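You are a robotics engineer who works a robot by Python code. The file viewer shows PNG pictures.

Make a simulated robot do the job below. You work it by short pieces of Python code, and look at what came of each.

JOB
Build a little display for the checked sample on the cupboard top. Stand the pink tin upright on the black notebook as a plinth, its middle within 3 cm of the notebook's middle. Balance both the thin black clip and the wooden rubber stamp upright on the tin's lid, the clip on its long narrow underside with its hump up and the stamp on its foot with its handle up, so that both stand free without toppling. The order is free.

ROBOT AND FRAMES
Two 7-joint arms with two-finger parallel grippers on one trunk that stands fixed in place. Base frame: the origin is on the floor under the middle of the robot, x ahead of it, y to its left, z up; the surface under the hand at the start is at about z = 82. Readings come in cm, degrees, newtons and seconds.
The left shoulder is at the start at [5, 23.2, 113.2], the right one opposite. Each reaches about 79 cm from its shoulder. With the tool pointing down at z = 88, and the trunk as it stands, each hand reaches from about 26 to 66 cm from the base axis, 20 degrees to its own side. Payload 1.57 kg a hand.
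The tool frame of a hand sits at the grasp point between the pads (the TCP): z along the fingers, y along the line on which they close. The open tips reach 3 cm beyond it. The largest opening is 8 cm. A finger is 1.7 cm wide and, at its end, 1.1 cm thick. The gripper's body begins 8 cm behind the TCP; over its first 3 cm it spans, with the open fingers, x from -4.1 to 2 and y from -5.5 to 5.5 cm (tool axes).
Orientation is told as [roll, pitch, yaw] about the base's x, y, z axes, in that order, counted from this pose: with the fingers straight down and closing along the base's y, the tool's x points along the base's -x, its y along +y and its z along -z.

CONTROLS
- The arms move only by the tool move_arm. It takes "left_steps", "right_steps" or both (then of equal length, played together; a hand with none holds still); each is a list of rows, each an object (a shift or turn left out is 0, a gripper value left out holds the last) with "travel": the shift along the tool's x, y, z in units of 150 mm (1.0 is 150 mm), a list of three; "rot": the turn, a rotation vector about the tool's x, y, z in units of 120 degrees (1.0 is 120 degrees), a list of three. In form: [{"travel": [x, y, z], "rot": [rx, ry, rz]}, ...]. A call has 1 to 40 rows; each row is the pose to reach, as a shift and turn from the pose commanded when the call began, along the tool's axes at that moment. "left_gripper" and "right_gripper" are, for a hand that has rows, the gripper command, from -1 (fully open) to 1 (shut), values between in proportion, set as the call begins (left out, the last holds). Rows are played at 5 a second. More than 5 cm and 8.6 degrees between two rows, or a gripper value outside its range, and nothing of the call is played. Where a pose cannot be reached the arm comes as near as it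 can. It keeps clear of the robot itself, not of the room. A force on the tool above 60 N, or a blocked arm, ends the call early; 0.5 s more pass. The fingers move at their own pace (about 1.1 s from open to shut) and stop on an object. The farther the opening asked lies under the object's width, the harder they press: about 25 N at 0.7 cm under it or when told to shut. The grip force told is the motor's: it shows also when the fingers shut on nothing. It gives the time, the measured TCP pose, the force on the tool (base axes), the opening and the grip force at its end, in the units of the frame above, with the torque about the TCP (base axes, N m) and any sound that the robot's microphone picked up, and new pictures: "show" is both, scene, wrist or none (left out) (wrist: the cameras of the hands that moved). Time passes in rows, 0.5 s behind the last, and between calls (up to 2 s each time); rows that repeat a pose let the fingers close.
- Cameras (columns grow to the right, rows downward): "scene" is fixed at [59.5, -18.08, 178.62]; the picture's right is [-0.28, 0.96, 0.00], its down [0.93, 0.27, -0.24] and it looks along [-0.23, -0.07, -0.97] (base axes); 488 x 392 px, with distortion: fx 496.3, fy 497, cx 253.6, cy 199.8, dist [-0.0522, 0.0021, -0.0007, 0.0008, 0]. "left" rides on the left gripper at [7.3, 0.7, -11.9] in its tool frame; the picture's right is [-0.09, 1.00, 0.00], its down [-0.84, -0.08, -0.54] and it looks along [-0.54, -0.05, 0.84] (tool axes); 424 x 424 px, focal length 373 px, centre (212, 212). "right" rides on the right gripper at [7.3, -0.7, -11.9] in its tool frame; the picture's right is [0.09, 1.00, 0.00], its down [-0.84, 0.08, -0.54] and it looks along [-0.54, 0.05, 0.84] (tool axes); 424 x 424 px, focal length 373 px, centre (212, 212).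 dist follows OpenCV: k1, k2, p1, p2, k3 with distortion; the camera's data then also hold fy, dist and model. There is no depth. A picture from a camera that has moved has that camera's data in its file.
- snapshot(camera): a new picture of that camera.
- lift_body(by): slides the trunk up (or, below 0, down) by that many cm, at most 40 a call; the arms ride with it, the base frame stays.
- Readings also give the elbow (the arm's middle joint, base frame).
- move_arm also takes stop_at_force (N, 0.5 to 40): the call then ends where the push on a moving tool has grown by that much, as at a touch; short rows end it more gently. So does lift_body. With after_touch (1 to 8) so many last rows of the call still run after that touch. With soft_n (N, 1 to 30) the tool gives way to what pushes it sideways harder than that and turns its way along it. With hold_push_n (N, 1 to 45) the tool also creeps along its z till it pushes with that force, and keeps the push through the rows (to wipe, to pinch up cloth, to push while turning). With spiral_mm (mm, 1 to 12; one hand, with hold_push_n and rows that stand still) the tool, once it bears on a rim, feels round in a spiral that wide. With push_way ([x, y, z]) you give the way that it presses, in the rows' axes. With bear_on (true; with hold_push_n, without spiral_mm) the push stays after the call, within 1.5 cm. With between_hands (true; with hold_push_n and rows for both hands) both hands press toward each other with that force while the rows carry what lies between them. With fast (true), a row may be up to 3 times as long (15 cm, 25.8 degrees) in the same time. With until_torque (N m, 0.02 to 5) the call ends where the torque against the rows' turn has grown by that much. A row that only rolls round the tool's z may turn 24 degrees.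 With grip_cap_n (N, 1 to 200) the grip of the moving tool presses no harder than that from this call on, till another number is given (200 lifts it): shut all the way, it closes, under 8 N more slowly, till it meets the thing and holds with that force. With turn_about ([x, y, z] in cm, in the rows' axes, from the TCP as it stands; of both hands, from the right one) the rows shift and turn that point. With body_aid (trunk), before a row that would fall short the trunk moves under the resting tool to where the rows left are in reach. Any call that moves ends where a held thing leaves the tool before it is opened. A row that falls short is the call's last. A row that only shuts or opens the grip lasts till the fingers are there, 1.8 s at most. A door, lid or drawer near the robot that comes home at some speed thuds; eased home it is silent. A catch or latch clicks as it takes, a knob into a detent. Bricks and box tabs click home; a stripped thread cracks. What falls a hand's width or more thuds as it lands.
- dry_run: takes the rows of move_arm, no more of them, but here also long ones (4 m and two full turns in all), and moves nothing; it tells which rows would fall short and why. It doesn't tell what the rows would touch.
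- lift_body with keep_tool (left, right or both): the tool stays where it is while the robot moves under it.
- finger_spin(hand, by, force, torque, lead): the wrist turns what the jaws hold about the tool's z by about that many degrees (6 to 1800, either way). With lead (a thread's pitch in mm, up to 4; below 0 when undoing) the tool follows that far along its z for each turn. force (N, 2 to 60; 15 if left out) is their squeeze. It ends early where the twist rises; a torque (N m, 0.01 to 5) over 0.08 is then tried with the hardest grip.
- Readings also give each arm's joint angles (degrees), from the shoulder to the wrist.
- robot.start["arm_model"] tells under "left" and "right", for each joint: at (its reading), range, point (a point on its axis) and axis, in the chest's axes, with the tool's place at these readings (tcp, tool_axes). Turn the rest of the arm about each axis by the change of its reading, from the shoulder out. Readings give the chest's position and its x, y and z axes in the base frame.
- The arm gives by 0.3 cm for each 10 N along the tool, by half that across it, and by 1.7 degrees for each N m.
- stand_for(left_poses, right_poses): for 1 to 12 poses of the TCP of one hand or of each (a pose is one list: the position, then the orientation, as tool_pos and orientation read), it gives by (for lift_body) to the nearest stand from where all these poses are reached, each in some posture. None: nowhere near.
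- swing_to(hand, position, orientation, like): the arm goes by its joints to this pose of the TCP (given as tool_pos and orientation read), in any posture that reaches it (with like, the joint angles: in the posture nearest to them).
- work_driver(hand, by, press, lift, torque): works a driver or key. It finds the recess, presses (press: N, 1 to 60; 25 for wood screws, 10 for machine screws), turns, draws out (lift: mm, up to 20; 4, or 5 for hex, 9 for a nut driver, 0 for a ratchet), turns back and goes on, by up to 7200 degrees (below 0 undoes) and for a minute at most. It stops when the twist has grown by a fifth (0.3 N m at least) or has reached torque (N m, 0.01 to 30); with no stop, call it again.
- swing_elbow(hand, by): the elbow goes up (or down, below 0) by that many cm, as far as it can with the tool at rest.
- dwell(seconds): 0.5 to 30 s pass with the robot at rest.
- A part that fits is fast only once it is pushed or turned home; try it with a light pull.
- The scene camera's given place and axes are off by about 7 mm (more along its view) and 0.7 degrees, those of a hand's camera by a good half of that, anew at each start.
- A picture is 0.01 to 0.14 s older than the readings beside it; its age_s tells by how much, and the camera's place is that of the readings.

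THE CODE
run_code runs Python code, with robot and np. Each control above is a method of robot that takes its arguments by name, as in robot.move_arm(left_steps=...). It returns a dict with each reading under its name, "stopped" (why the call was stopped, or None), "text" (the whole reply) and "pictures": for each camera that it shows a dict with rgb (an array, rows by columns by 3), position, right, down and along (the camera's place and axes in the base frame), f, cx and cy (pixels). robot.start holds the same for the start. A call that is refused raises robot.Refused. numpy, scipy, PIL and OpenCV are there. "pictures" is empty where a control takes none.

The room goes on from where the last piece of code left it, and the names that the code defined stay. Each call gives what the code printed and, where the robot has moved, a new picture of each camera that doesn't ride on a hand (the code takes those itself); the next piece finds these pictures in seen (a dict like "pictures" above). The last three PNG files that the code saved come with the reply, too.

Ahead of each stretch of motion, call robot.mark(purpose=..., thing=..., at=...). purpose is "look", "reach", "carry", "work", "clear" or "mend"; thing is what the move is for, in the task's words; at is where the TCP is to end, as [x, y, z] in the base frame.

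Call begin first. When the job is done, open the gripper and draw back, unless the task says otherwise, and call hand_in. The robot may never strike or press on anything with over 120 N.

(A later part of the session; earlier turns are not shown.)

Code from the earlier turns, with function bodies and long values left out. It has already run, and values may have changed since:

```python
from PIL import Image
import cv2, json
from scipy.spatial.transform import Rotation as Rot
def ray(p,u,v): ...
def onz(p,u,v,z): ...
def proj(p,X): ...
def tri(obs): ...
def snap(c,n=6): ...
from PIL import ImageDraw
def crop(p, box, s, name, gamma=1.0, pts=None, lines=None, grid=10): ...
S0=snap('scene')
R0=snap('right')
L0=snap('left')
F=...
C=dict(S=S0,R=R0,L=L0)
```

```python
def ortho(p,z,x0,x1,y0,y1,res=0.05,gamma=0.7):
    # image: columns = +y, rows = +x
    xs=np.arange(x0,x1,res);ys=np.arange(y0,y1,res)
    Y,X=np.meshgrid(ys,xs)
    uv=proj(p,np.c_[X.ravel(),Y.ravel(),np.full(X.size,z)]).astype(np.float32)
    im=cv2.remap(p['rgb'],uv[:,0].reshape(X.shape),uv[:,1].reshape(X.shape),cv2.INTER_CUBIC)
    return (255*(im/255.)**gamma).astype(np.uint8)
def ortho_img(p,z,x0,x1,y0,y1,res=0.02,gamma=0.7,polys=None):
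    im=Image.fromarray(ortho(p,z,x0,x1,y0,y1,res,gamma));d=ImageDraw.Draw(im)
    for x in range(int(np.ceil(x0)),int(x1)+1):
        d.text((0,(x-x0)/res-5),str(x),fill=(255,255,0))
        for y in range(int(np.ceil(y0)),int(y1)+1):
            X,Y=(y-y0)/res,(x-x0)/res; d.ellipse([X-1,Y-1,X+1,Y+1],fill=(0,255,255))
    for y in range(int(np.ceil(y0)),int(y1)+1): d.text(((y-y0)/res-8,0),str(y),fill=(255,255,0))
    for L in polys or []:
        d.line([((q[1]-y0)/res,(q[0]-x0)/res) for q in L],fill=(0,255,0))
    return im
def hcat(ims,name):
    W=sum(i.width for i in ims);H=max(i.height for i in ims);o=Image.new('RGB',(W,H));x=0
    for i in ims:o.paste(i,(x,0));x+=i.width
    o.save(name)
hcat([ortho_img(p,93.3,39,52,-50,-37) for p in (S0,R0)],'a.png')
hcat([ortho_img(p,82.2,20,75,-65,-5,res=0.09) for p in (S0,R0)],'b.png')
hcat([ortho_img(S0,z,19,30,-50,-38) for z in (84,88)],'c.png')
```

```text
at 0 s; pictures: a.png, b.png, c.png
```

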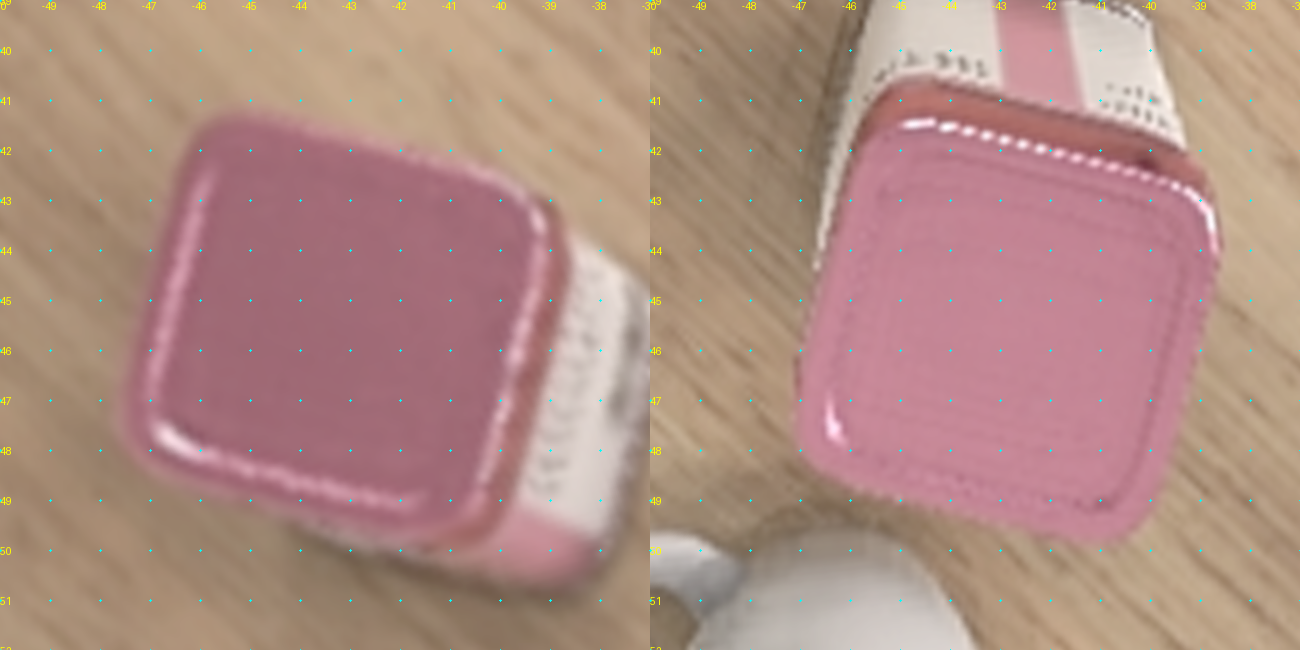

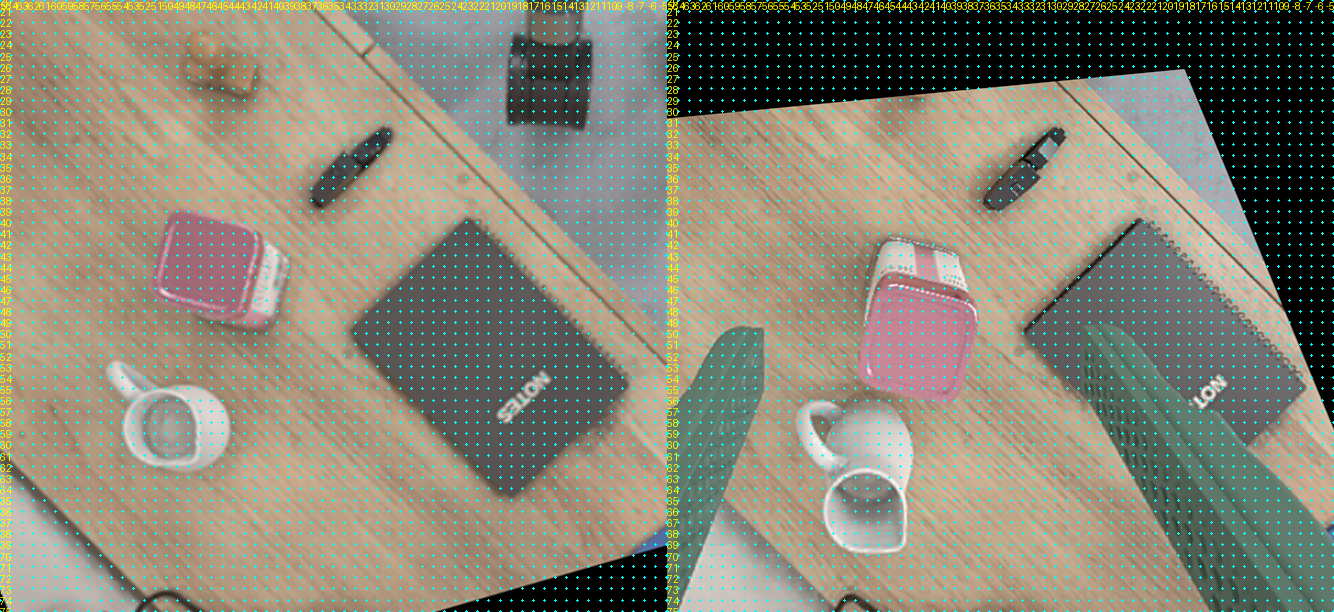

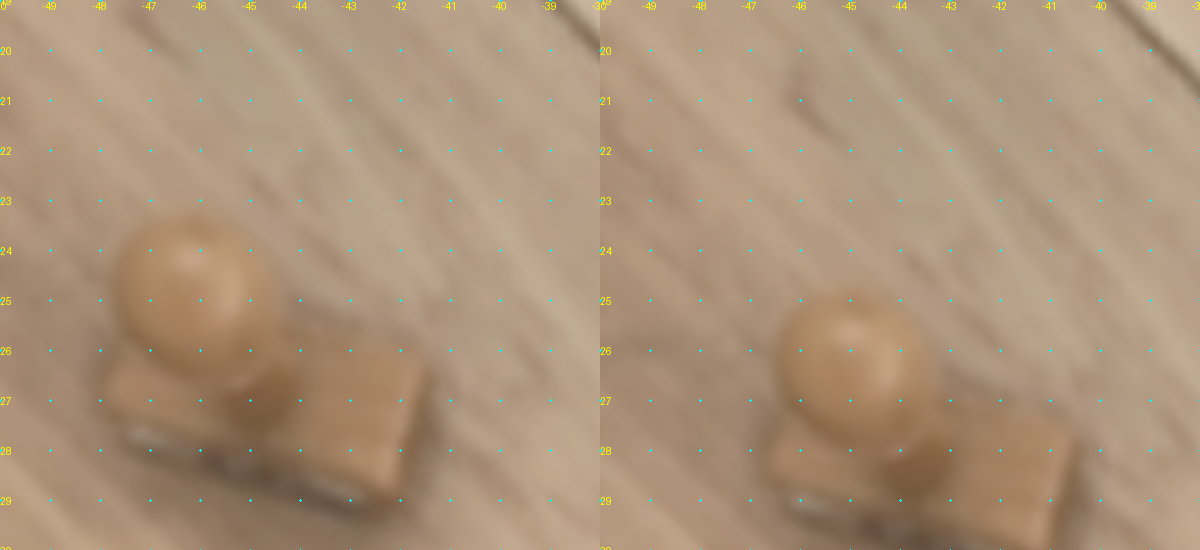

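```python
R_0=np.diag([-1.,1,-1])
def Rof(o): return Rot.from_euler('xyz',o,degrees=True).as_matrix()@R_0
st=robot.start
Rt=Rof(st['right_orientation']);pt=np.array(st['right_tool_pos'])
camT=dict(position=Rt.T@(R0['position']-pt),right=Rt.T@R0['right'],down=Rt.T@R0['down'],along=Rt.T@R0['along'],f=R0['f'],cx=212.,cy=212.)
print(camT)
Ls=[]
for y in (-4,4):
    Ls.append(proj(camT,[[.85,y,-6],[.85,y,3],[-.85,y,3],[-.85,y,-6]]))
print(Ls)
crop(R0,(0,130,150,370),5,'a.png',0.6,lines=Ls)
crop(R0,(274,145,424,385),5,'b.png',0.6,lines=Ls)
```

```text
{'position': array([  7.34107092,  -0.62795683, -11.89892213]), 'right': array([0.09336238, 0.99566853, 0.00146223]), 'down': array([-0.83704132,  0.07929434, -0.54143922]), 'along': array([-0.53918435,  0.04932642,  0.84071519]), 'f': 372.8, 'cx': 212.0, 'cy': 212.0}
[array([[ 34.21323175, 300.65000481],
       [119.3442365 , 143.8082137 ],
       [120.87978131, 179.15583883],
       [ 45.48340036, 349.42860356]]), array([[384.10057145, 323.84490107],
       [304.28705999, 160.01333752],
       [295.91452198, 193.6835298 ],
       [361.5144645 , 368.40557433]])]
at 0 s; pictures: a.png, b.png
```

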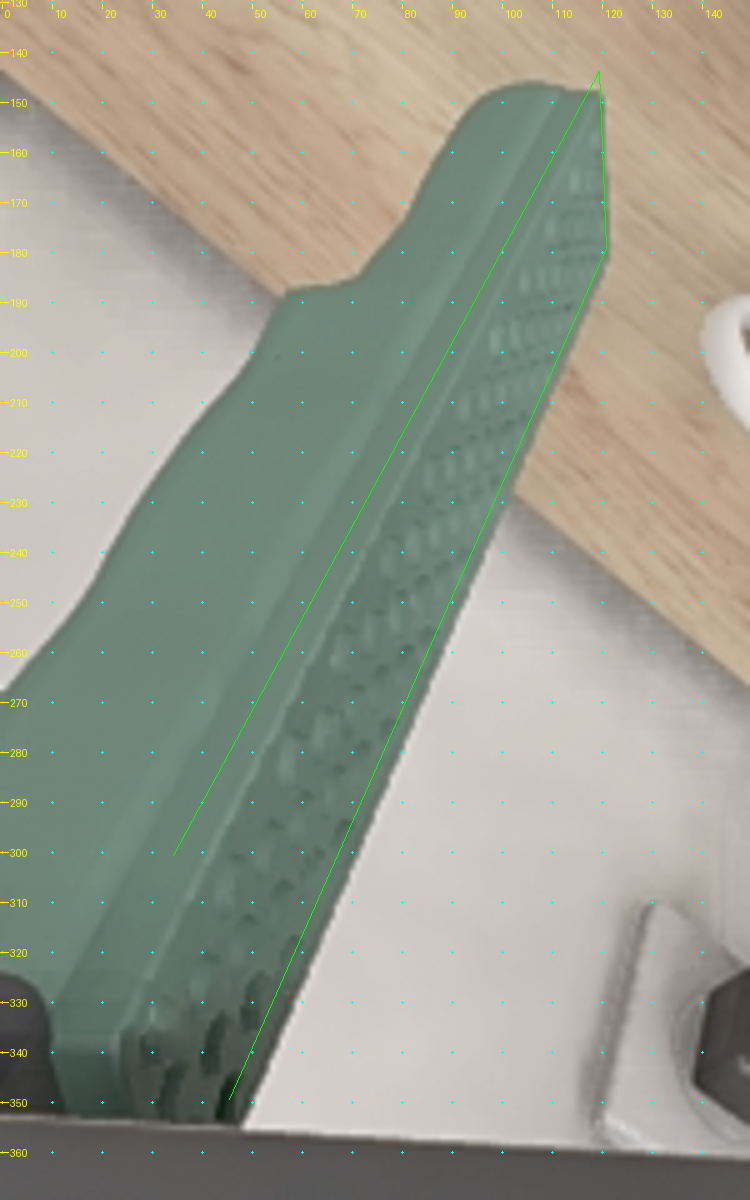

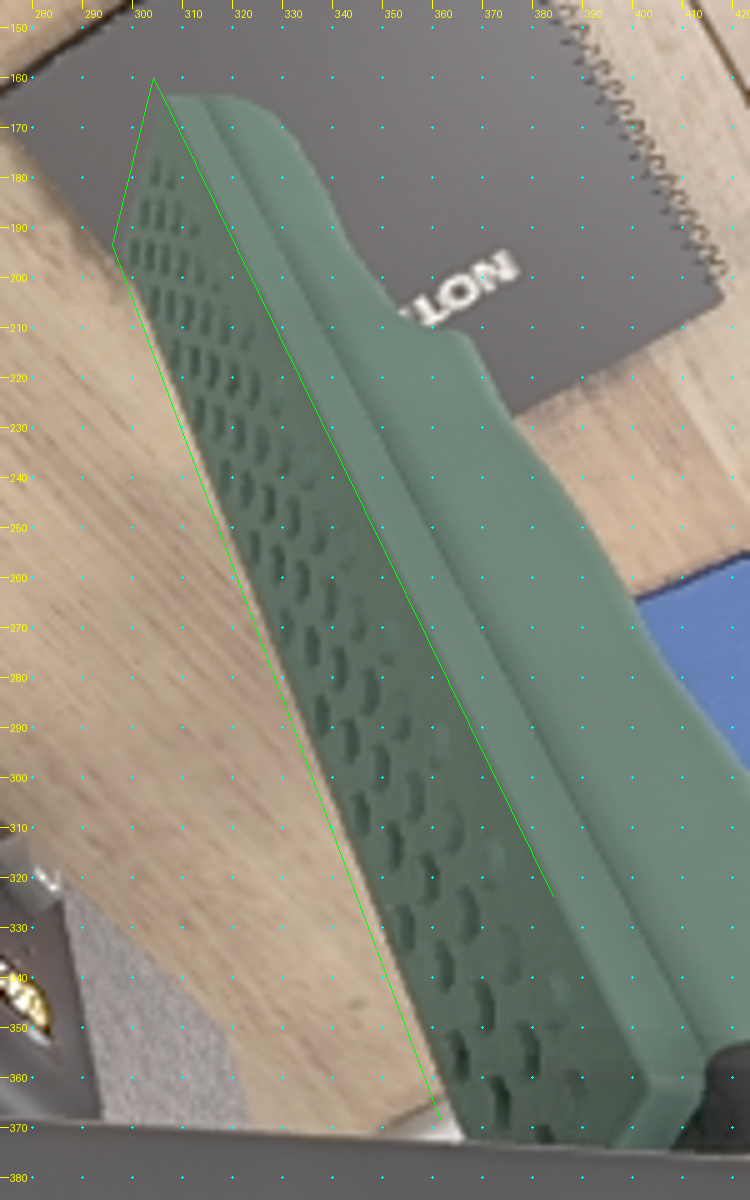

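```python
from scipy.interpolate import PchipInterpolator, CubicSpline
class Cmd: pass
cmd=Cmd(); cmd.p=np.array(st['right_tool_pos'],float); cmd.R=Rof([0,0,0]); cmd.last=st
def row(p,R,p0=None,R0_=None):
    p0=cmd.p if p0 is None else p0; Rr=cmd.R if R0_ is None else R0_
    return dict(travel=(Rr.T@(np.array(p)-p0)/15).tolist(),rot=(np.degrees(Rot.from_matrix(Rr.T@R).as_rotvec())/120).tolist())
def plan(way,ori,vmax=3.6,wmax=7.0,n=None,rot_span=(0,1)):
    # way: via points (base frame) after the current one; smooth curve, eased speed
    pts=np.array([cmd.p]+[np.array(w,float) for w in way])
    s=np.r_[0,np.cumsum(np.maximum(np.linalg.norm(np.diff(pts,axis=0),axis=1),1e-4))]
    cur=PchipInterpolator(s,pts) if len(pts)>2 else (lambda t: pts[0]+np.outer(np.atleast_1d(t)/s[-1],pts[1]-pts[0]))
    R1=Rof(ori); rv=Rot.from_matrix(cmd.R.T@R1).as_rotvec()
    for N in ([n] if n else range(2,41)):
        t=np.arange(0,N+1)/N; e=0.5*t+0.5*(0.5-0.5*np.cos(np.pi*t)); e=0.4*t+0.6*(3*t*t-2*t**3)
        P_=cur(e*s[-1]); a=np.clip((e-rot_span[0])/(rot_span[1]-rot_span[0]),0,1)
        if np.linalg.norm(np.diff(P_,axis=0),axis=1).max()<=vmax and np.degrees(np.linalg.norm(rv))*np.diff(a).max()<=wmax: break
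    return [(P_[i],cmd.R@Rot.from_rotvec(rv*a[i]).as_matrix()) for i in range(1,N+1)]
def report(r):
    print('t',r['time_s'],'stopped',r['stopped'],'| pos',r['right_tool_pos'],'ori',r['right_orientation'],'F',r['right_force'],'T',r['right_ft_torque'],'w',r['right_width'],'g',r['right_grasp_force'])
    print('   joints',r['right_joint angles'],'elbow',r['right_elbow'],'chest',r['chest position'],'cmd',cmd.p.round(2))
    ex=[l for l in r['text'].split('\n') if not l.startswith(('left_','right_','time_s','chest','trunk travel'))]
    if ex: print('   ',ex)
def go(poses,grip=None,**kw):
    rows=[row(p,R) for p,R in poses]
    if grip is not None: kw['right_gripper']=grip
    r=robot.move_arm(right_steps=rows,**kw)
    if r['stopped']: cmd.p=np.array(r['right_tool_pos'],float); cmd.R=poses[-1][1]
    else: cmd.p=np.array(poses[-1][0],float); cmd.R=poses[-1][1]
    cmd.last=r; report(r); return r
def gw(w): return 1-2*w/8.0
seq=[([45.5,-42.9,99.5],-13.3),([45.5,-42.9,92.3],-13.3),([45.5,-42.9,97],-13.3),([52.2,-20.7,97],-45.8),([52.2,-20.7,93.3],-45.8),([52.2,-20.7,101],-45.8),([35,-33,95],-45.8),([35,-33,85.7],-45.8),([35,-33,100],-45.8),([51,-22,98],-45.8),([51,-22,104],-45.8),([27,-44.6,100],-15),([27,-44.6,89],-15),([27,-44.6,103],-15),([53,-20,102],44)]
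r=robot.dry_run(right_steps=[row(p,Rof([0,0,y])) for p,y in seq]); print(r['text'])
print(robot.stand_for(right_poses=[list(p)+[0,0,y] for p,y in seq[1:2]+seq[4:5]+seq[7:8]+seq[9:]])['text'])
```

```text
right hand would fall short: row 4, 5, 6, 7, 8, 10, 11, 12, 15 (row 4: the arm would meet the robot's body; short by 10.1 cm and 14.0 degrees; another posture of the arm reaches the last pose; with body_aid the robot looks for a place from which the rows are in reach)
by: 0.0
at 0 s; pictures: scene
```

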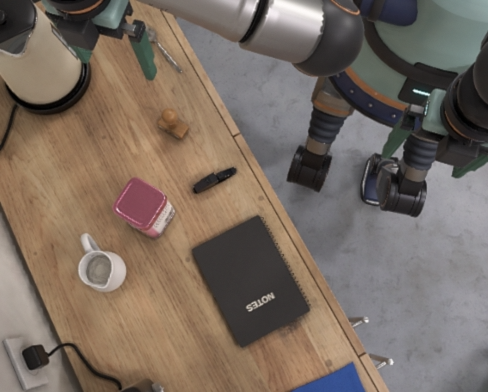

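```python
from scipy.optimize import least_squares
am=st['arm_model']['right']; q0=np.array(am['at']); rng=np.array(am['range'])
chest=np.array(st['chest position'])
def fk(q,chest=chest):
    Rr=np.eye(3);t=np.zeros(3);J=[]
    for i in range(7):
        a=np.array(am['axis'][i]);a/=np.linalg.norm(a);p=np.array(am['point'][i])
        J.append(Rr@p+t+chest)
        Ri=Rot.from_rotvec(a*np.radians(q[i]-q0[i])).as_matrix()
        t=t+Rr@(p-Ri@p);Rr=Rr@Ri
    return Rr@np.array(am['tcp'])+t+chest, Rr@np.array(am['tool_axes']).T, np.array(J)
print(fk(q0))
def ik(p,R,qi,w=1e-3,ch=chest):
    def f(q):
        P_,Rr,J=fk(q,ch); return np.r_[P_-p,20*Rot.from_matrix(R.T@Rr).as_rotvec(),w*(q-qi)]
    s=least_squares(f,np.clip(qi,rng[:,0]+.3,rng[:,1]-.3),bounds=(rng[:,0]-.2,rng[:,1]+.2)); return s.x,np.linalg.norm(s.fun[:6])
rs=np.random.RandomState(0)
for p,y in [([45.5,-42.9,99.5],-13.3),([52.2,-20.7,93.3],-45.8),([35,-33,85.7],-45.8),([27,-44.6,89],-15)]:
    print(p,y);out=[]
    for k in range(30):
        q,e=ik(np.array(p),Rof([0,0,y]),rs.uniform(rng[:,0],rng[:,1]))
        if e<.1: out.append((q,fk(q)[2][3]))
    for q,el in sorted(out,key=lambda a:a[1][1]): print('  ',q.round(0),el.round(0))
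```

```text
(array([ 33.28, -43.78, 122.96]), array([[-1.0e+00, -2.0e-03,  5.0e-04],
       [-2.0e-03,  1.0e+00, -2.5e-03],
       [-5.0e-04, -2.5e-03, -1.0e+00]]), array([[  5.08, -16.8 , 113.13],
       [  5.08, -23.24, 113.13],
       [ 12.06, -21.37, 118.21],
       [ 28.36, -18.88, 130.75],
       [ 30.99, -26.36, 135.68],
       [ 33.27, -43.73, 143.96],
       [ 33.27, -43.74, 138.46]]))
[45.5, -42.9, 99.5] -13.3
   [  98.   67.  -87.   85.  -88.  101. -149.] [ 18. -50. 115.]
   [  92.   67.  -79.   85.  -90.  103. -149.] [ 18. -50. 114.]
   [-66. 114.  72.  85.  99. -94.  31.] [ 18. -49. 118.]
   [ 121.   65. -119.   85.  -77.   91. -150.] [ 18. -49. 120.]
   [  68.   61.  -44.   85.   76. -115.   30.] [ 20. -48. 109.]
   [  68.   61.  -44.   85.   76. -115.   30.] [ 20. -48. 109.]
   [  69.   61.  -44.   85. -104.  115. -150.] [ 20. -48. 109.]
   [  69.   61.  -44.   85. -104.  115. -150.] [ 20. -48. 109.]
   [-41. 123.  33.  85. 116. -80.  26.] [ 18. -47. 125.]
   [-37. 128.  23.  85. 123. -75.  23.] [ 18. -46. 127.]
   [-36. 130.  19.  85. 126. -72.  22.] [ 18. -45. 128.]
   [-35. 131.  17.  85. 127. -72.  21.] [ 18. -45. 128.]
   [-32. 147.  -3.  85. 150. -61.   7.] [ 20. -39. 133.]
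   [137.   3. 144.  85.  26.  60. 150.] [ 26. -26. 133.]
   [128.  -6. 130.  85.  44.  67. 138.] [ 29. -22. 130.]
   [ 80. -11.  61.  85. 104. 115. 125.] [ 34. -19. 109.]
   [ 80. -11.  61.  85. 104. 115. 125.] [ 34. -19. 109.]
   [  80.  -11.   61.   85.  -76. -115.  -55.] [ 34. -19. 109.]
   [  90.  -15.   75.   85.  -88. -105.  -56.] [ 34. -18. 113.]
   [107. -15.  99.  85.  73.  87. 126.] [ 33. -17. 121.]
[52.2, -20.7, 93.3] -45.8
   [  98.   35. -100.   79.  -83.   86.  -91.] [ 30. -39. 116.]
   [ 84.  35. -79.  79. -96.  97. -91.] [ 30. -39. 111.]
   [  79.   34.  -70.   79.   78. -102.   88.] [ 30. -38. 109.]
   [  76.   33.  -66.   79.   75. -104.   88.] [ 30. -38. 108.]
   [ 112.   30. -124.   79.  -66.   73.  -95.] [ 30. -37. 122.]
   [ 117.   27. -133.   79.  122.  -68.   82.] [ 30. -35. 124.]
   [  65.   26.  -45.   79.   59. -115.   83.] [ 30. -35. 103.]
   [  65.   26.  -45.   79.   59. -115.   83.] [ 30. -35. 103.]
   [  65.   26.  -45.   79.   59. -115.   83.] [ 30. -35. 103.]
   [  65.   26.  -45.   79. -121.  115.  -97.] [ 30. -35. 103.]
   [  65.   26.  -45.   79. -121.  115.  -97.] [ 30. -35. 103.]
   [  65.   26.  -45.   79. -121.  115.  -97.] [ 30. -35. 103.]
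   [ 123.   20. -147.   79.  135.  -60.   76.] [ 29. -32. 127.]
[35, -33, 85.7] -45.8
   [  88.   76. -101.  121.   83.  -79.   91.] [ 14. -51. 112.]
   [ 63.  76. -73. 121.  80. -85.  90.] [ 13. -51. 110.]
   [  58.   76.  -67.  121. -101.   86.  -90.] [ 13. -51. 109.]
   [ 49.  74. -58. 121.  78. -89.  89.] [ 13. -51. 108.]
   [-66. 107.  49. 121.  87. -71.  92.] [ 15. -51. 116.]
   [ 41.  73. -49. 121.  76. -92.  89.] [ 13. -51. 106.]
   [  38.   72.  -45.  121. -105.   93.  -92.] [ 13. -51. 106.]
   [ 126.   68. -146.  121.  -90.   65.  -88.] [ 16. -50. 119.]
   [  20.   59.  -19.  121.   66. -107.   83.] [ 12. -48.  99.]
   [-40. 129.  11. 121. 102. -46.  90.] [ 19. -46. 126.]
   [  16.   51.  -10.  121.   60. -115.   79.] [ 12. -46.  95.]
   [  16.   51.  -10.  121.   60. -115.   79.] [ 12. -46.  95.]
   [  16.   51.  -10.  121.   60. -115.   79.] [ 12. -46.  95.]
   [ -38.  147.   -2.  121.  -59.   28. -102.] [ 22. -39. 131.]
   [ -38.  147.   -2.  121.  -59.   28. -102.] [ 22. -39. 131.]
   [127. -16. 147. 121.  71.  37. 150.] [ 29. -16. 129.]
   [127. -16. 147. 121.  71.  37. 150.] [ 29. -16. 129.]
   [ 127.  -16.  147.  121. -109.  -37.  -30.] [ 29. -16. 129.]
   [ 127.  -16.  147.  121. -109.  -37.  -30.] [ 29. -16. 129.]
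   [121. -23. 140. 121.  79.  46. 146.] [ 29. -13. 126.]
   [121. -23. 140. 121.  79.  46. 146.] [ 29. -13. 126.]
[27, -44.6, 89] -15
   [ 78. 104. -86. 124.  88. -81.  35.] [ -0. -52. 114.]
   [  72.  105.  -82.  124.  -91.   80. -145.] [ -0. -52. 115.]
   [ 62. 105. -74. 124.  90. -77.  35.] [  0. -52. 116.]
   [ 56. 106. -69. 124.  91. -75.  35.] [  0. -52. 117.]
   [-66.  74.  64. 124.  83. -91.  34.] [ -1. -52. 110.]
   [ -64.   73.   62.  124.  -98.   92. -146.] [ -1. -52. 109.]
   [ 44. 107. -60. 124.  93. -72.  35.] [  1. -52. 119.]
   [-51.  71.  53. 124.  80. -97.  33.] [ -1. -52. 107.]
   [ 25. 112. -46. 124.  97. -63.  34.] [  2. -51. 123.]
   [ -21.   57.   36.  124.   69. -115.   28.] [  1. -49.  99.]
   [ -21.   57.   36.  124.   69. -115.   28.] [  1. -49.  99.]
   [ -21.   57.   36.  124.   69. -115.   28.] [  1. -49.  99.]
   [170.  44. 146. 124. 123. -34.  20.] [ 10. -44. 133.]
   [ 163.   36.  145.  124.  -42.   27. -172.] [ 13. -42. 135.]
   [-19. 147. -36. 124. 147. -24.   0.] [ 15. -40. 135.]
   [158.  30. 144. 124. -24.  22. 172.] [ 16. -39. 136.]
   [151.  21. 140. 124.  12.  21. 140.] [ 20. -35. 136.]
   [126.  -2. 125. 124.  71.  46.  93.] [ 30. -24. 129.]
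   [ 59. -13.  71. 124. 111. 115.  94.] [ 30. -19.  99.]
   [ 59. -13.  71. 124. 111. 115.  94.] [ 30. -19.  99.]
   [  59.  -13.   71.  124.  -69. -115.  -86.] [ 30. -19.  99.]
   [  59.  -13.   71.  124.  -69. -115.  -86.] [ 30. -19.  99.]
at 0 s; pictures: none, as the robot has not moved
```

```python
print('kettle base',[onz(S0,u,v,83).round(1) for u,v in [(90,72),(45,113),(7,88),(75,100)]])
print('kettle top',[onz(S0,u,v,z).round(1) for z in (100,104) for u,v in [(2,17),(20,55),(38,12)]])
print('jug',tri([(S0,95,270),(R0,176,239)]))
def show_path(qa,qb,n=10):
    for t in np.linspace(0,1,n+1):
        q=qa+(qb-qa)*t;P_,Rr,J=fk(q)
        print('   ',round(t,2),P_.round(0),'z-axis',Rr[:,2].round(2),'elbow',J[3].round(0),'wrist',J[5].round(0))
pg=np.array([45.5,-42.9,101]);Rg=Rof([0,0,-13.3])
for qi in ([121,65,-119,85,-77,91,-150],[121,65,-119,85,103,-91,30],[98,67,-87,85,92,-101,31],[98,67,-87,85,-88,101,-149]):
    q,e=ik(pg,Rg,np.array(qi,float));print(q.round(0),e);show_path(q0,q)
```

```text
kettle base [array([ 19.7, -65.9,  83. ]), array([ 31.1, -71.7,  83. ]), array([ 28. , -81.9,  83. ]), array([ 26.6, -66.7,  83. ])]
kettle top [array([ 20.6, -77.3, 100. ]), array([ 27. , -70.9, 100. ]), array([ 17.9, -71.1, 100. ]), array([ 22.6, -74.3, 104. ]), array([ 28.6, -68.2, 104. ]), array([ 20. , -68.4, 104. ])]
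jug (array([ 58.83434579, -46.93672738,  91.65784556]), [0.29, 0.29])
[ 123.   64. -118.   84.  -77.   93. -150.] 1.100618402056878e-05
    0.0 [ 33. -44. 123.] z-axis [ 0. -0. -1.] elbow [ 28. -19. 131.] wrist [ 33. -44. 144.]
    0.1 [ 21. -49. 129.] z-axis [-0.2  -0.18 -0.96] elbow [ 28. -23. 131.] wrist [ 25. -45. 149.]
    0.2 [ 10. -46. 135.] z-axis [-0.45 -0.18 -0.87] elbow [ 28. -26. 131.] wrist [ 19. -42. 153.]
    0.3 [  2. -38. 140.] z-axis [-0.65 -0.01 -0.76] elbow [ 28. -29. 131.] wrist [ 16. -38. 156.]
    0.4 [  1. -27. 143.] z-axis [-0.7   0.27 -0.66] elbow [ 27. -32. 131.] wrist [ 16. -33. 157.]
    0.5 [  7. -17. 144.] z-axis [-0.58  0.54 -0.61] elbow [ 26. -35. 130.] wrist [ 20. -28. 157.]
    0.6 [ 19. -11. 141.] z-axis [-0.33  0.7  -0.63] elbow [ 25. -38. 128.] wrist [ 26. -26. 154.]
    0.7 [ 32. -12. 135.] z-axis [-0.07  0.7  -0.71] elbow [ 24. -41. 127.] wrist [ 33. -27. 149.]
    0.8 [ 42. -19. 125.] z-axis [ 0.12  0.54 -0.84] elbow [ 22. -44. 125.] wrist [ 40. -30. 142.]
    0.9 [ 47. -30. 113.] z-axis [ 0.14  0.28 -0.95] elbow [ 20. -47. 123.] wrist [ 44. -36. 133.]
    1.0 [ 45. -43. 101.] z-axis [-0.  0. -1.] elbow [ 18. -49. 120.] wrist [ 46. -43. 122.]
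[ 123.   64. -118.   84.  103.  -93.   30.] 1.069401697460409e-05
    0.0 [ 33. -44. 123.] z-axis [ 0. -0. -1.] elbow [ 28. -19. 131.] wrist [ 33. -44. 144.]
    0.1 [ 26. -56. 131.] z-axis [ 0.03 -0.54 -0.84] elbow [ 28. -23. 131.] wrist [ 25. -45. 149.]
    0.2 [ 15. -61. 144.] z-axis [-0.21 -0.88 -0.42] elbow [ 28. -26. 131.] wrist [ 19. -42. 153.]
    0.3 [  5. -56. 158.] z-axis [-0.52 -0.84  0.13] elbow [ 28. -29. 131.] wrist [ 16. -38. 156.]
    0.4 [  2. -42. 170.] z-axis [-0.65 -0.43  0.63] elbow [ 27. -32. 131.] wrist [ 16. -33. 157.]
    0.5 [ 11. -26. 176.] z-axis [-0.41  0.14  0.9 ] elbow [ 26. -36. 130.] wrist [ 20. -28. 157.]
    0.6 [ 28. -14. 171.] z-axis [0.11 0.56 0.82] elbow [ 25. -38. 128.] wrist [ 26. -26. 154.]
    0.7 [ 46. -13. 158.] z-axis [0.63 0.67 0.39] elbow [ 24. -41. 127.] wrist [ 33. -27. 149.]
    0.8 [ 58. -20. 137.] z-axis [ 0.85  0.48 -0.23] elbow [ 22. -44. 125.] wrist [ 40. -30. 142.]
    0.9 [ 57. -32. 117.] z-axis [ 0.6   0.18 -0.78] elbow [ 20. -47. 123.] wrist [ 44. -36. 133.]
    1.0 [ 45. -43. 101.] z-axis [-0.  0. -1.] elbow [ 18. -49. 120.] wrist [ 45. -43. 122.]
[ 100.   66.  -86.   84.   93. -103.   31.] 1.174670522844406e-05
    0.0 [ 33. -44. 123.] z-axis [ 0. -0. -1.] elbow [ 28. -19. 131.] wrist [ 33. -44. 144.]
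    0.1 [ 27. -56. 129.] z-axis [-0.01 -0.51 -0.86] elbow [ 29. -23. 130.] wrist [ 28. -46. 147.]
    0.2 [ 18. -63. 140.] z-axis [-0.23 -0.85 -0.47] elbow [ 30. -26. 129.] wrist [ 23. -45. 150.]
    0.3 [ 10. -61. 154.] z-axis [-0.49 -0.87  0.09] elbow [ 30. -30. 128.] wrist [ 21. -43. 152.]
    0.4 [  9. -51. 167.] z-axis [-0.56 -0.54  0.63] elbow [ 29. -33. 127.] wrist [ 21. -40. 153.]
    0.5 [ 17. -37. 173.] z-axis [-0.3  -0.04  0.95] elbow [ 29. -36. 125.] wrist [ 24. -36. 153.]
    0.6 [ 33. -26. 170.] z-axis [0.19 0.39 0.9 ] elbow [ 27. -40. 123.] wrist [ 28. -34. 151.]
    0.7 [ 49. -21. 157.] z-axis [0.68 0.57 0.46] elbow [ 26. -42. 121.] wrist [ 34. -33. 147.]
    0.8 [ 58. -25. 137.] z-axis [ 0.86  0.47 -0.19] elbow [ 24. -45. 119.] wrist [ 40. -35. 141.]
    0.9 [ 57. -34. 116.] z-axis [ 0.6   0.22 -0.77] elbow [ 21. -47. 117.] wrist [ 44. -38. 132.]
    1.0 [ 45. -43. 101.] z-axis [-0.  0. -1.] elbow [ 18. -49. 116.] wrist [ 45. -43. 122.]
[ 100.   66.  -86.   84.  -87.  103. -149.] 1.2014847847146994e-05
    0.0 [ 33. -44. 123.] z-axis [ 0. -0. -1.] elbow [ 28. -19. 131.] wrist [ 33. -44. 144.]
    0.1 [ 22. -48. 127.] z-axis [-0.25 -0.12 -0.96] elbow [ 29. -23. 130.] wrist [ 28. -46. 147.]
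    0.2 [ 12. -47. 132.] z-axis [-0.51 -0.08 -0.86] elbow [ 30. -26. 129.] wrist [ 23. -45. 150.]
    0.3 [  6. -41. 137.] z-axis [-0.69  0.11 -0.71] elbow [ 30. -30. 128.] wrist [ 21. -43. 152.]
    0.4 [  6. -32. 141.] z-axis [-0.72  0.39 -0.58] elbow [ 29. -33. 127.] wrist [ 21. -40. 153.]
    0.5 [ 11. -23. 143.] z-axis [-0.58  0.64 -0.5 ] elbow [ 29. -36. 125.] wrist [ 24. -36. 153.]
    0.6 [ 22. -17. 141.] z-axis [-0.33  0.79 -0.51] elbow [ 27. -40. 123.] wrist [ 28. -34. 151.]
    0.7 [ 33. -17. 134.] z-axis [-0.06  0.78 -0.62] elbow [ 26. -42. 121.] wrist [ 34. -33. 147.]
    0.8 [ 43. -22. 124.] z-axis [ 0.12  0.61 -0.79] elbow [ 24. -45. 119.] wrist [ 40. -35. 141.]
    0.9 [ 47. -31. 112.] z-axis [ 0.14  0.32 -0.94] elbow [ 22. -47. 117.] wrist [ 44. -38. 132.]
    1.0 [ 45. -43. 101.] z-axis [-0.  0. -1.] elbow [ 18. -49. 116.] wrist [ 46. -43. 122.]
at 0 s; pictures: none, as the robot has not moved
```

```python
for dz in (0,5,8,11,14):
    r=robot.dry_run(right_steps=[row(np.array(p)-[0,0,dz],Rof([0,0,y])) for p,y in seq[:5]]); print(dz,r['text'])
    r=robot.dry_run(right_steps=[row(np.array(p)-[0,0,dz],Rof([0,0,y])) for p,y in seq]); print(dz,'all',r['text'])
print(r.keys())
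```

```text
0 right hand would fall short: row 4, 5 (row 4: the arm would meet the robot's body; short by 10.1 cm and 14.0 degrees; another posture of the arm reaches the last pose; with body_aid the robot looks for a place from which the rows are in reach)
0 all right hand would fall short: row 4, 5, 6, 7, 8, 10, 11, 12, 15 (row 4: the arm would meet the robot's body; short by 10.1 cm and 14.0 degrees; another posture of the arm reaches the last pose; with body_aid the robot looks for a place from which the rows are in reach)
5 right hand would fall short: row 4, 5 (row 4: the arm would meet the robot's body; short by 9.0 cm and 12.0 degrees; another posture of the arm reaches the last pose; with body_aid the robot looks for a place from which the rows are in reach)
5 all right hand would fall short: row 4, 5, 6, 7, 9, 10, 11, 12, 15 (row 4: the arm would meet the robot's body; short by 9.0 cm and 12.0 degrees; another posture of the arm reaches the last pose; with body_aid the robot looks for a place from which the rows are in reach)
8 right hand would fall short: row 4, 5 (row 4: the arm would meet the other arm; short by 8.8 cm and 12.0 degrees; another posture of the arm reaches the last pose; with body_aid the robot looks for a place from which the rows are in reach)
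8 all right hand would fall short: row 4, 5, 6, 7, 9, 10, 11, 12, 15 (row 4: the arm would meet the other arm; short by 8.8 cm and 12.0 degrees; another posture of the arm reaches the last pose; with body_aid the robot looks for a place from which the rows are in reach)
11 right hand would fall short: row 4, 5 (row 4: the arm would meet the other arm; short by 9.3 cm and 13.0 degrees; another posture of the arm reaches the last pose; with body_aid the robot looks for a place from which the rows are in reach)
11 all right hand would fall short: row 4, 5, 6, 7, 9, 10, 11, 12, 15 (row 4: the arm would meet the other arm; short by 9.3 cm and 13.0 degrees; another posture of the arm reaches the last pose; with body_aid the robot looks for a place from which the rows are in reach)
14 right hand would fall short: row 4, 5 (row 4: the arm would meet the other arm; short by 7.8 cm and 10.0 degrees; another posture of the arm reaches the last pose; with body_aid the robot looks for a place from which the rows are in reach)
14 all right hand would fall short: row 4, 5, 6, 7, 10, 11, 12, 15 (row 4: the arm would meet the other arm; short by 7.8 cm and 10.0 degrees; another posture of the arm reaches the last pose; with body_aid the robot looks for a place from which the rows are in reach)
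dict_keys(['stopped', 'text', 'right hand would fall short', 'pictures'])
at 0 s; pictures: scene
```

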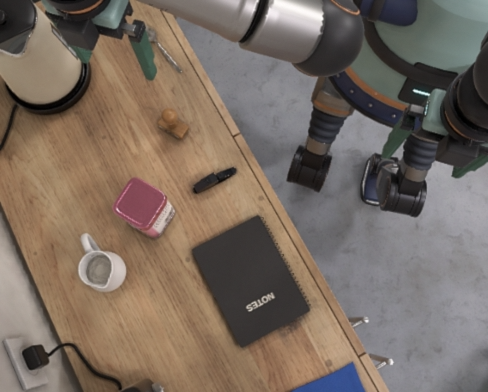

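```python
AX=np.array(am['axis']);AX/=np.linalg.norm(AX,axis=1)[:,None];PT=np.array(am['point'])
def fkb(Q,ch=chest):
    Q=np.atleast_2d(Q);n=len(Q);Rr=np.tile(np.eye(3),(n,1,1));t=np.zeros((n,3));J=[]
    for i in range(7):
        J.append(Rr@PT[i]+t+ch)
        Ri=Rot.from_rotvec(np.outer(np.radians(Q[:,i]-q0[i]),AX[i])).as_matrix()
        t=t+np.einsum('nij,nj->ni',Rr,PT[i]-Ri@PT[i]);Rr=Rr@Ri
    return Rr@np.array(am['tcp'])+t+ch,Rr@np.array(am['tool_axes']).T,np.stack(J,1)
def segdist(P_,a,b):
    d=b-a;s=np.clip((P_-a)@d/(d@d),0,1);return np.linalg.norm(P_-a-np.outer(s,d),axis=1)
def swing_stats(qa,qb,n=25):
    P_,Rr,J=fkb(qa+np.outer(np.linspace(0,1,n),qb-qa))
    rot=np.degrees(np.linalg.norm(Rot.from_matrix(np.transpose(Rr[:-1],(0,2,1))@Rr[1:]).as_rotvec(),axis=1)).sum()
    return segdist(P_,P_[0],P_[-1]).max(),np.linalg.norm(np.diff(P_,axis=0),axis=1).sum(),rot,P_[:,2].min()
res=[]
for yaw in (-13.3,-103.3,76.7,166.7):
    for k in range(60):
        q,e=ik(np.array([45.5,-42.9,103]),Rof([0,0,yaw]),rs.uniform(rng[:,0],rng[:,1]))
        if e<.1 and fk(q)[2][3][1]<-33: res.append((*swing_stats(q0,q),yaw,q))
res.sort(key=lambda a:a[0])
for a in res[:25]: print(np.round(a[:5],1),a[5].round(0))
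```

```text
[  28.5  103.   290.3  103.  -103.3] [-44. 121.  44.  82. -68.  89. -63.]
[ 29.2 107.5 305.8 103.  -13.3] [ -37.  125.   32.   82.  -61.   83. -156.]
[ 29.4 108.5 295.9 103.  166.7] [-36. 126.  30.  82. -60.  82.  24.]
[  30.4  110.8  193.7  103.  -103.3] [ 82.  63. -57.  82. -98. 115. -60.]
[ 30.4 110.8 188.7 103.  -13.3] [  82.   63.  -57.   82.  -98.  115. -150.]
[  30.4  110.8  193.7  103.  -103.3] [ 82.  63. -57.  82. -98. 115. -60.]
[ 30.4 110.8 235.4 103.  166.7] [ 82.  63. -57.  82. -98. 115.  30.]
[ 30.4 110.8 298.8 103.   76.7] [ 82.  63. -57.  82. -98. 115. 120.]
[  30.7  114.8  286.6  103.  -103.3] [-32. 133.  18.  82. -51.  76. -70.]
[ 30.8 115.4 304.6 103.  -13.3] [ -32.  133.   17.   82.  -50.   76. -161.]
[ 31.9 120.6 305.3 103.  -13.3] [ -30.  139.    9.   82.  -42.   72. -165.]
[ 32.2 121.8 327.9 103.   76.7] [-30. 141.   7.  82. -40.  71. 104.]
[  32.3  115.5  190.4  103.  -103.3] [ 88.  64. -66.  82. -94. 112. -59.]
[ 32.4 122.9 327.9 103.   76.7] [-29. 142.   5.  82. -38.  70. 102.]
[ 32.9 116.9 297.7 103.   76.7] [ 90.  64. -69.  82. -93. 111. 121.]
[ 32.9 125.1 328.1 103.   76.7] [-29. 144.   2.  82. -34.  68. 100.]
[ 32.9 125.2 328.1 103.   76.7] [-29. 145.   2.  82. -34.  68. 100.]
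[ 33.2 126.2 328.2 103.   76.7] [-29. 146.   0.  82. -32.  67.  99.]
[ 33.2 117.7 232.6 103.  166.7] [ 91.  65. -71.  82. -92. 110.  31.]
[ 33.4 127.  307.6 103.  -13.3] [ -29.  147.   -1.   82.  -30.   67. -172.]
[ 33.4 127.1 296.5 103.  166.7] [-29. 147.  -1.  82. -30.  67.   8.]
[  33.4  127.2  288.8  103.  -103.3] [-29. 147.  -1.  82. -30.  67. -82.]
[ 33.4 127.2 296.5 103.  166.7] [-29. 147.  -1.  82. -30.  67.   8.]
[ 33.4 127.2 328.3 103.   76.7] [-29. 147.  -1.  82. -30.  67.  98.]
[ 33.4 127.2 328.3 103.   76.7] [-29. 147.  -1.  82. -30.  67.  98.]
at 0 s; pictures: none, as the robot has not moved
```

```python
from scipy.optimize import minimize
hover=np.array([45.5,-42.9,100.]);
def clear_pen(P_,Rr,J):
    pen=0
    pts=[(P_+3*Rr[:,:,2],2),(P_-10*Rr[:,:,2],7),(P_-12*Rr[:,:,2]+7.3*Rr[:,:,0],3),(J[:,5],5),(J[:,3],7),((J[:,3]+J[:,5])/2,6)]
    for X,rad in pts:
        over=(X[:,0]-X[:,1])>60-rad*1.4
        pen+=np.sum(np.clip(96+rad-X[:,2],0,None)**2*over)
        dk=np.hypot(np.clip(np.hypot(X[:,0]-23,X[:,1]+75)-10,0,None),np.clip(X[:,2]-106,0,None))
        pen+=np.sum(np.clip(rad+5-dk,0,None)**2)
        pen+=np.sum(np.clip((X[:,0]-X[:,1]-124)/1.414+rad+5,0,None)**2)   # wall
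        pen+=np.sum(np.clip(X[:,1]+rad+14,0,None)**2)   # left arm / head
    return pen
def cost(qv,fam,yaw,lam=0.25):
    Q=q0+np.outer(np.linspace(0,1,17),qv-q0);P_,Rr,J=fkb(Q)
    rot=np.degrees(np.linalg.norm(Rot.from_matrix(np.transpose(Rr[:-1],(0,2,1))@Rr[1:]).as_rotvec(),axis=1)).sum()
    L=np.linalg.norm(np.diff(P_,axis=0),axis=1).sum()+np.linalg.norm(P_[-1]-hover)
    rot+=np.degrees(Rot.from_matrix(Rr[-1].T@Rof([0,0,yaw])).magnitude())
    dev=segdist(P_,P_[0],P_[-1]).max()
    return L+lam*rot+clear_pen(P_[1:],Rr[1:],J[1:])+np.clip(dev-16,0,None)**2,L,rot,dev
out=[]
for fam,b5,b6 in (('B',(10,130),(-110,-25)),('A',(-130,-10),(25,110))):
  for yaw in (-13.3,-103.3):
    bnds=[(-20,160),(5,120),(-140,-20),(10,140),b5,b6,(-160,160)]
    best=None
    for k in range(5):
        x0=np.array([rs.uniform(*b) for b in bnds])
        s=minimize(lambda q:cost(q,fam,yaw)[0],x0,bounds=bnds,method='L-BFGS-B')
        if best is None or s.fun<best.fun:best=s
    print(fam,yaw,best.x.round(0),np.round(cost(best.x,fam,yaw),1));show_path(q0,best.x,6);out.append(best.x)
```

```text
B -13.3 [109.  84. -20.  26. 130. -25. 160.] [215.7 139.8 303.2  13.9]
    0.0 [ 33. -44. 123.] z-axis [ 0. -0. -1.] elbow [ 28. -19. 131.] wrist [ 33. -44. 144.]
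    0.17 [ 30. -61. 129.] z-axis [ 0.06 -0.54 -0.84] elbow [ 29. -27. 130.] wrist [ 29. -50. 147.]
    0.33 [ 24. -74. 139.] z-axis [-0.09 -0.9  -0.43] elbow [ 28. -34. 128.] wrist [ 26. -55. 148.]
    0.5 [ 20. -80. 149.] z-axis [-0.22 -0.97  0.08] elbow [ 25. -41. 125.] wrist [ 24. -60. 147.]
    0.67 [ 20. -84. 154.] z-axis [-0.13 -0.86  0.49] elbow [ 21. -47. 122.] wrist [ 23. -66. 143.]
    0.83 [ 22. -88. 151.] z-axis [ 0.13 -0.72  0.68] elbow [ 15. -50. 119.] wrist [ 19. -73. 137.]
    1.0 [ 20. -92. 142.] z-axis [ 0.41 -0.63  0.66] elbow [  8. -52. 116.] wrist [ 11. -78. 128.]
B -103.3 [118.  46. -20.  24. 130. -25.  81.] [220.8 135.4 340.3  16. ]
    0.0 [ 33. -44. 123.] z-axis [ 0. -0. -1.] elbow [ 28. -19. 131.] wrist [ 33. -44. 144.]
    0.17 [ 33. -58. 132.] z-axis [ 0.14 -0.58 -0.8 ] elbow [ 29. -24. 131.] wrist [ 30. -46. 149.]
    0.33 [ 32. -66. 146.] z-axis [ 0.1  -0.94 -0.32] elbow [ 29. -28. 130.] wrist [ 29. -46. 152.]
    0.5 [ 32. -68. 159.] z-axis [ 0.07 -0.97  0.23] elbow [ 28. -33. 130.] wrist [ 31. -47. 154.]
    0.67 [ 36. -66. 166.] z-axis [ 0.15 -0.75  0.65] elbow [ 27. -37. 128.] wrist [ 33. -50. 153.]
    0.83 [ 43. -64. 167.] z-axis [ 0.34 -0.44  0.83] elbow [ 25. -41. 127.] wrist [ 36. -54. 149.]
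    1.0 [ 48. -64. 160.] z-axis [ 0.55 -0.16  0.82] elbow [ 23. -44. 125.] wrist [ 37. -61. 143.]
A -13.3 [112.  26. -20. 140. -10. 110. -21.] [112.6 100.7  40.5  16.8]
    0.0 [ 33. -44. 123.] z-axis [ 0. -0. -1.] elbow [ 28. -19. 131.] wrist [ 33. -44. 144.]
    0.17 [ 22. -47. 124.] z-axis [-0.11 -0.04 -0.99] elbow [ 29. -22. 130.] wrist [ 24. -46. 145.]
    0.33 [ 11. -44. 125.] z-axis [-0.2  -0.   -0.98] elbow [ 29. -25. 130.] wrist [ 16. -44. 146.]
    0.5 [  5. -38. 125.] z-axis [-0.22  0.06 -0.97] elbow [ 30. -28. 129.] wrist [  9. -39. 145.]
    0.67 [  3. -30. 123.] z-axis [-0.17  0.11 -0.98] elbow [ 30. -30. 128.] wrist [  6. -32. 144.]
    0.83 [  5. -24. 120.] z-axis [-0.08  0.09 -0.99] elbow [ 30. -33. 126.] wrist [  6. -26. 141.]
    1.0 [  8. -20. 115.] z-axis [-0. -0. -1.] elbow [ 29. -36. 125.] wrist [  8. -20. 136.]
A -103.3 [ 91.  31. -20. 140. -10. 110.  -1.] [129.9  98.4 122.5  16.3]
    0.0 [ 33. -44. 123.] z-axis [ 0. -0. -1.] elbow [ 28. -19. 131.] wrist [ 33. -44. 144.]
    0.17 [ 22. -47. 123.] z-axis [-0.17 -0.03 -0.98] elbow [ 30. -22. 129.] wrist [ 26. -46. 144.]
    0.33 [ 12. -44. 124.] z-axis [-0.31  0.01 -0.95] elbow [ 31. -26. 127.] wrist [ 19. -45. 144.]
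    0.5 [  7. -38. 125.] z-axis [-0.39  0.09 -0.92] elbow [ 32. -29. 124.] wrist [ 15. -40. 144.]
    0.67 [  5. -30. 124.] z-axis [-0.4   0.14 -0.91] elbow [ 32. -32. 121.] wrist [ 13. -33. 143.]
    0.83 [  7. -24. 120.] z-axis [-0.37  0.12 -0.92] elbow [ 32. -35. 118.] wrist [ 14. -27. 139.]
    1.0 [  9. -21. 114.] z-axis [-0.36  0.03 -0.93] elbow [ 31. -38. 115.] wrist [ 16. -21. 134.]
at 0 s; pictures: none, as the robot has not moved
```

```python
def tilt(yaw,ang,dirdeg):
    # tool at given yaw, then leaned so that the fingers point toward horizontal direction dirdeg
    d=np.array([np.cos(np.radians(dirdeg)),np.sin(np.radians(dirdeg)),0]);ax=np.cross([0,0,-1],d)
    return Rot.from_rotvec(ax*np.radians(ang)).as_matrix()@Rof([0,0,yaw])
def dr(poses):
    t=robot.dry_run(right_steps=[row(p,R) for p,R in poses])['text']; return t.replace('right hand would fall short','short').replace('with body_aid the robot looks for a place from which the rows are in reach','aid')
for dz in (-25,-12,0,14):
  for a in (0,20,35,50):
    o=np.array([0,0,dz])
    print(dz,a,dr([(np.array([45.5,-42.9,92.3])-o,tilt(76.7,a,76.7)),(np.array([45.5,-42.9,96])-o,tilt(76.7,a,76.7)),(np.array([52.2,-21.5,94])-o,tilt(76.7,a,76.7))])[:170])
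```

```text
-25 0 every row is in reach
-25 20 every row is in reach
-25 35 every row is in reach
-25 50 every row is in reach
-12 0 short: row 3 (row 3: the arm would meet the robot's body; short by 4.2 cm and 0.0 degrees; another posture of the arm reaches the last pose; aid)
-12 20 every row is in reach
-12 35 every row is in reach
-12 50 every row is in reach
0 0 short: row 3 (row 3: the arm would meet the robot's body; short by 5.6 cm and 0.0 degrees; another posture of the arm reaches the last pose; aid)
0 20 every row is in reach
0 35 every row is in reach
0 50 every row is in reach
14 0 short: row 3 (row 3: the arm would meet the other arm; short by 4.6 cm and 0.0 degrees; another posture of the arm reaches the last pose; aid)
14 20 every row is in reach
14 35 every row is in reach
14 50 every row is in reach
at 0 s; pictures: scene
```

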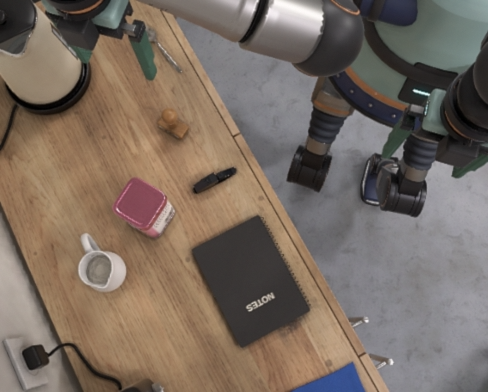

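```python
def T(phi,a): return tilt(phi,a,phi)
def full(phi,a,m=0,phis=75):
    N=np.array([52.2,-20.7+m,0]);z=lambda v:np.array([0,0,v])
    tin=np.array([45.5,-42.9,0]);cl=np.array([35,-33,0]);sp=np.array([27,-44.6,0])
    n=np.array([np.sin(np.radians(phi)),-np.cos(np.radians(phi)),0])
    ps=phi-75+phis
    return [(tin+z(100),T(76.7,a)),(tin+z(92.3),T(76.7,a)),(tin+z(96),T(76.7,a)),(N+z(96),T(phi,a)),(N+z(93.3),T(phi,a)),(N+z(101),T(phi,a)),
      (cl+z(97),T(134.2,a)),(cl+z(85.7),T(134.2,a)),(cl+z(100),T(134.2,a)),(N+2*n+z(101),T(phi,a)),(N+2*n+z(98),T(phi,a)),(N+2*n+z(105),T(phi,a)),
      (sp+z(101),T(phis,a)),(sp+z(89),T(phis,a)),(sp+z(104),T(phis,a)),(N-1.5*n+z(105),T(ps,a)),(N-1.5*n+z(102),T(ps,a)),(N-1.5*n+z(109),T(ps,a)),(np.array([42,-40,115]),T(ps,a))]
for phi in (76.7,100,134.2):
  for a in (15,20,25,30):
    for m in (0,2):
      print(phi,a,m,dr(full(phi,a,m))[:150])
```

```text
76.7 15 0 short: row 4, 5, 6, 7, 16, 17, 18 (row 4: the arm would meet the robot's body; short by 1.2 cm and 0.0 degrees; another posture of the arm reaches the
76.7 15 2 short: row 4, 5, 6, 7, 10, 11, 12, 16, 17, 18 (row 4: the arm would meet the robot's body; short by 3.8 cm and 0.0 degrees; another posture of the arm
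76.7 20 0 short: row 17 (row 17: the arm would meet the robot's body; short by 1.9 cm and 0.0 degrees; another posture of the arm reaches the last pose; aid)
76.7 20 2 short: row 4, 5, 6, 16, 17, 18 (row 4: the arm would meet the robot's body; short by 1.7 cm and 0.0 degrees; another posture of the arm reaches the la
76.7 25 0 every row is in reach
76.7 25 2 short: row 16, 17, 18 (row 16: the arm would meet the robot's body; short by 1.3 cm and 0.0 degrees; another posture of the arm reaches the last pose;
76.7 30 0 every row is in reach
76.7 30 2 every row is in reach
100 15 0 every row is in reach
100 15 2 short: row 4, 6, 7, 8, 16, 17, 18 (row 4: the arm would meet the robot's body; short by 0.5 cm and 0.0 degrees; another posture of the arm reaches the
100 20 0 every row is in reach
100 20 2 every row is in reach
100 25 0 every row is in reach
100 25 2 every row is in reach
100 30 0 every row is in reach
100 30 2 every row is in reach
134.2 15 0 every row is in reach
134.2 15 2 short: row 10, 11, 12 (row 10: the arm would meet the robot's body; short by 9.1 cm and 0.0 degrees; another posture of the arm reaches the last pose;
134.2 20 0 every row is in reach
134.2 20 2 every row is in reach
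134.2 25 0 every row is in reach
134.2 25 2 every row is in reach
134.2 30 0 short: row 19 (row 19: joint 3, 6 at its end (1 is at the shoulder); short by 1.1 cm and 0.0 degrees; another posture of the arm reaches the last pose
134.2 30 2 short: row 19 (row 19: joint 3, 6 at its end (1 is at the shoulder); short by 1.2 cm and 0.0 degrees; another posture of the arm reaches the last pose
at 0 s; pictures: scene
```

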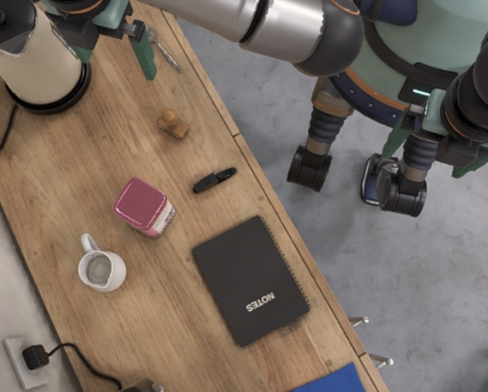

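```python
def planR(way,R1,vmax=3.8,wmax=7.5,n=None,rot_span=(0,1)):
    pts=np.array([cmd.p]+[np.array(w,float) for w in way])
    s=np.r_[0,np.cumsum(np.maximum(np.linalg.norm(np.diff(pts,axis=0),axis=1),1e-4))]
    cur=PchipInterpolator(s,pts)
    rv=Rot.from_matrix(cmd.R.T@R1).as_rotvec()
    for N in ([n] if n else range(2,41)):
        t=np.arange(0,N+1)/N; e=0.4*t+0.6*(3*t*t-2*t**3)
        P_=cur(e*s[-1]); a=np.clip((e-rot_span[0])/(rot_span[1]-rot_span[0]),0,1)
        if np.linalg.norm(np.diff(P_,axis=0),axis=1).max()<=vmax and np.degrees(np.linalg.norm(rv))*np.diff(a).max()<=wmax: break
    return [(P_[i],cmd.R@Rot.from_rotvec(rv*a[i]).as_matrix()) for i in range(1,N+1)]
A=22
Rg=T(76.7,A); g=np.array([45.5,-42.9,92.3]); h=g-7.2*Rg[:,2]
ps=planR([h],Rg); print(len(ps),h); t=dr(ps); print(t)
if t.startswith('every'):
    robot.mark(purpose='reach',thing='pink tin',at=g.tolist())
    r=go(ps)
    R1=snap('right');S1=snap('scene')
    crop(R1,(0,0,424,424),3,'a.png',0.8,grid=20)
```

```text
14 [ 44.87951733 -45.5248264   98.97572375]
every row is in reach
t 3.3 stopped None | pos [44.93, -45.56, 98.97] ori [-0.2, -21.9, 77.1] F [0.4, 0.1, 0.0] T [-0.02, -0.02, -0.01] w 8.01 g 0.0
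   joints [117.9, 6.6, 117.5, 73.7, 65.5, 90.1, 33.6] elbow [31.08, -28.2, 125.87] chest [0.04, -0.07, 113.19] cmd [ 44.88 -45.52  98.98]
    ["right joints allow a turn about the tool's z of: [140.0, -220.0]"]
at 3 s; pictures: scene, a.png
```

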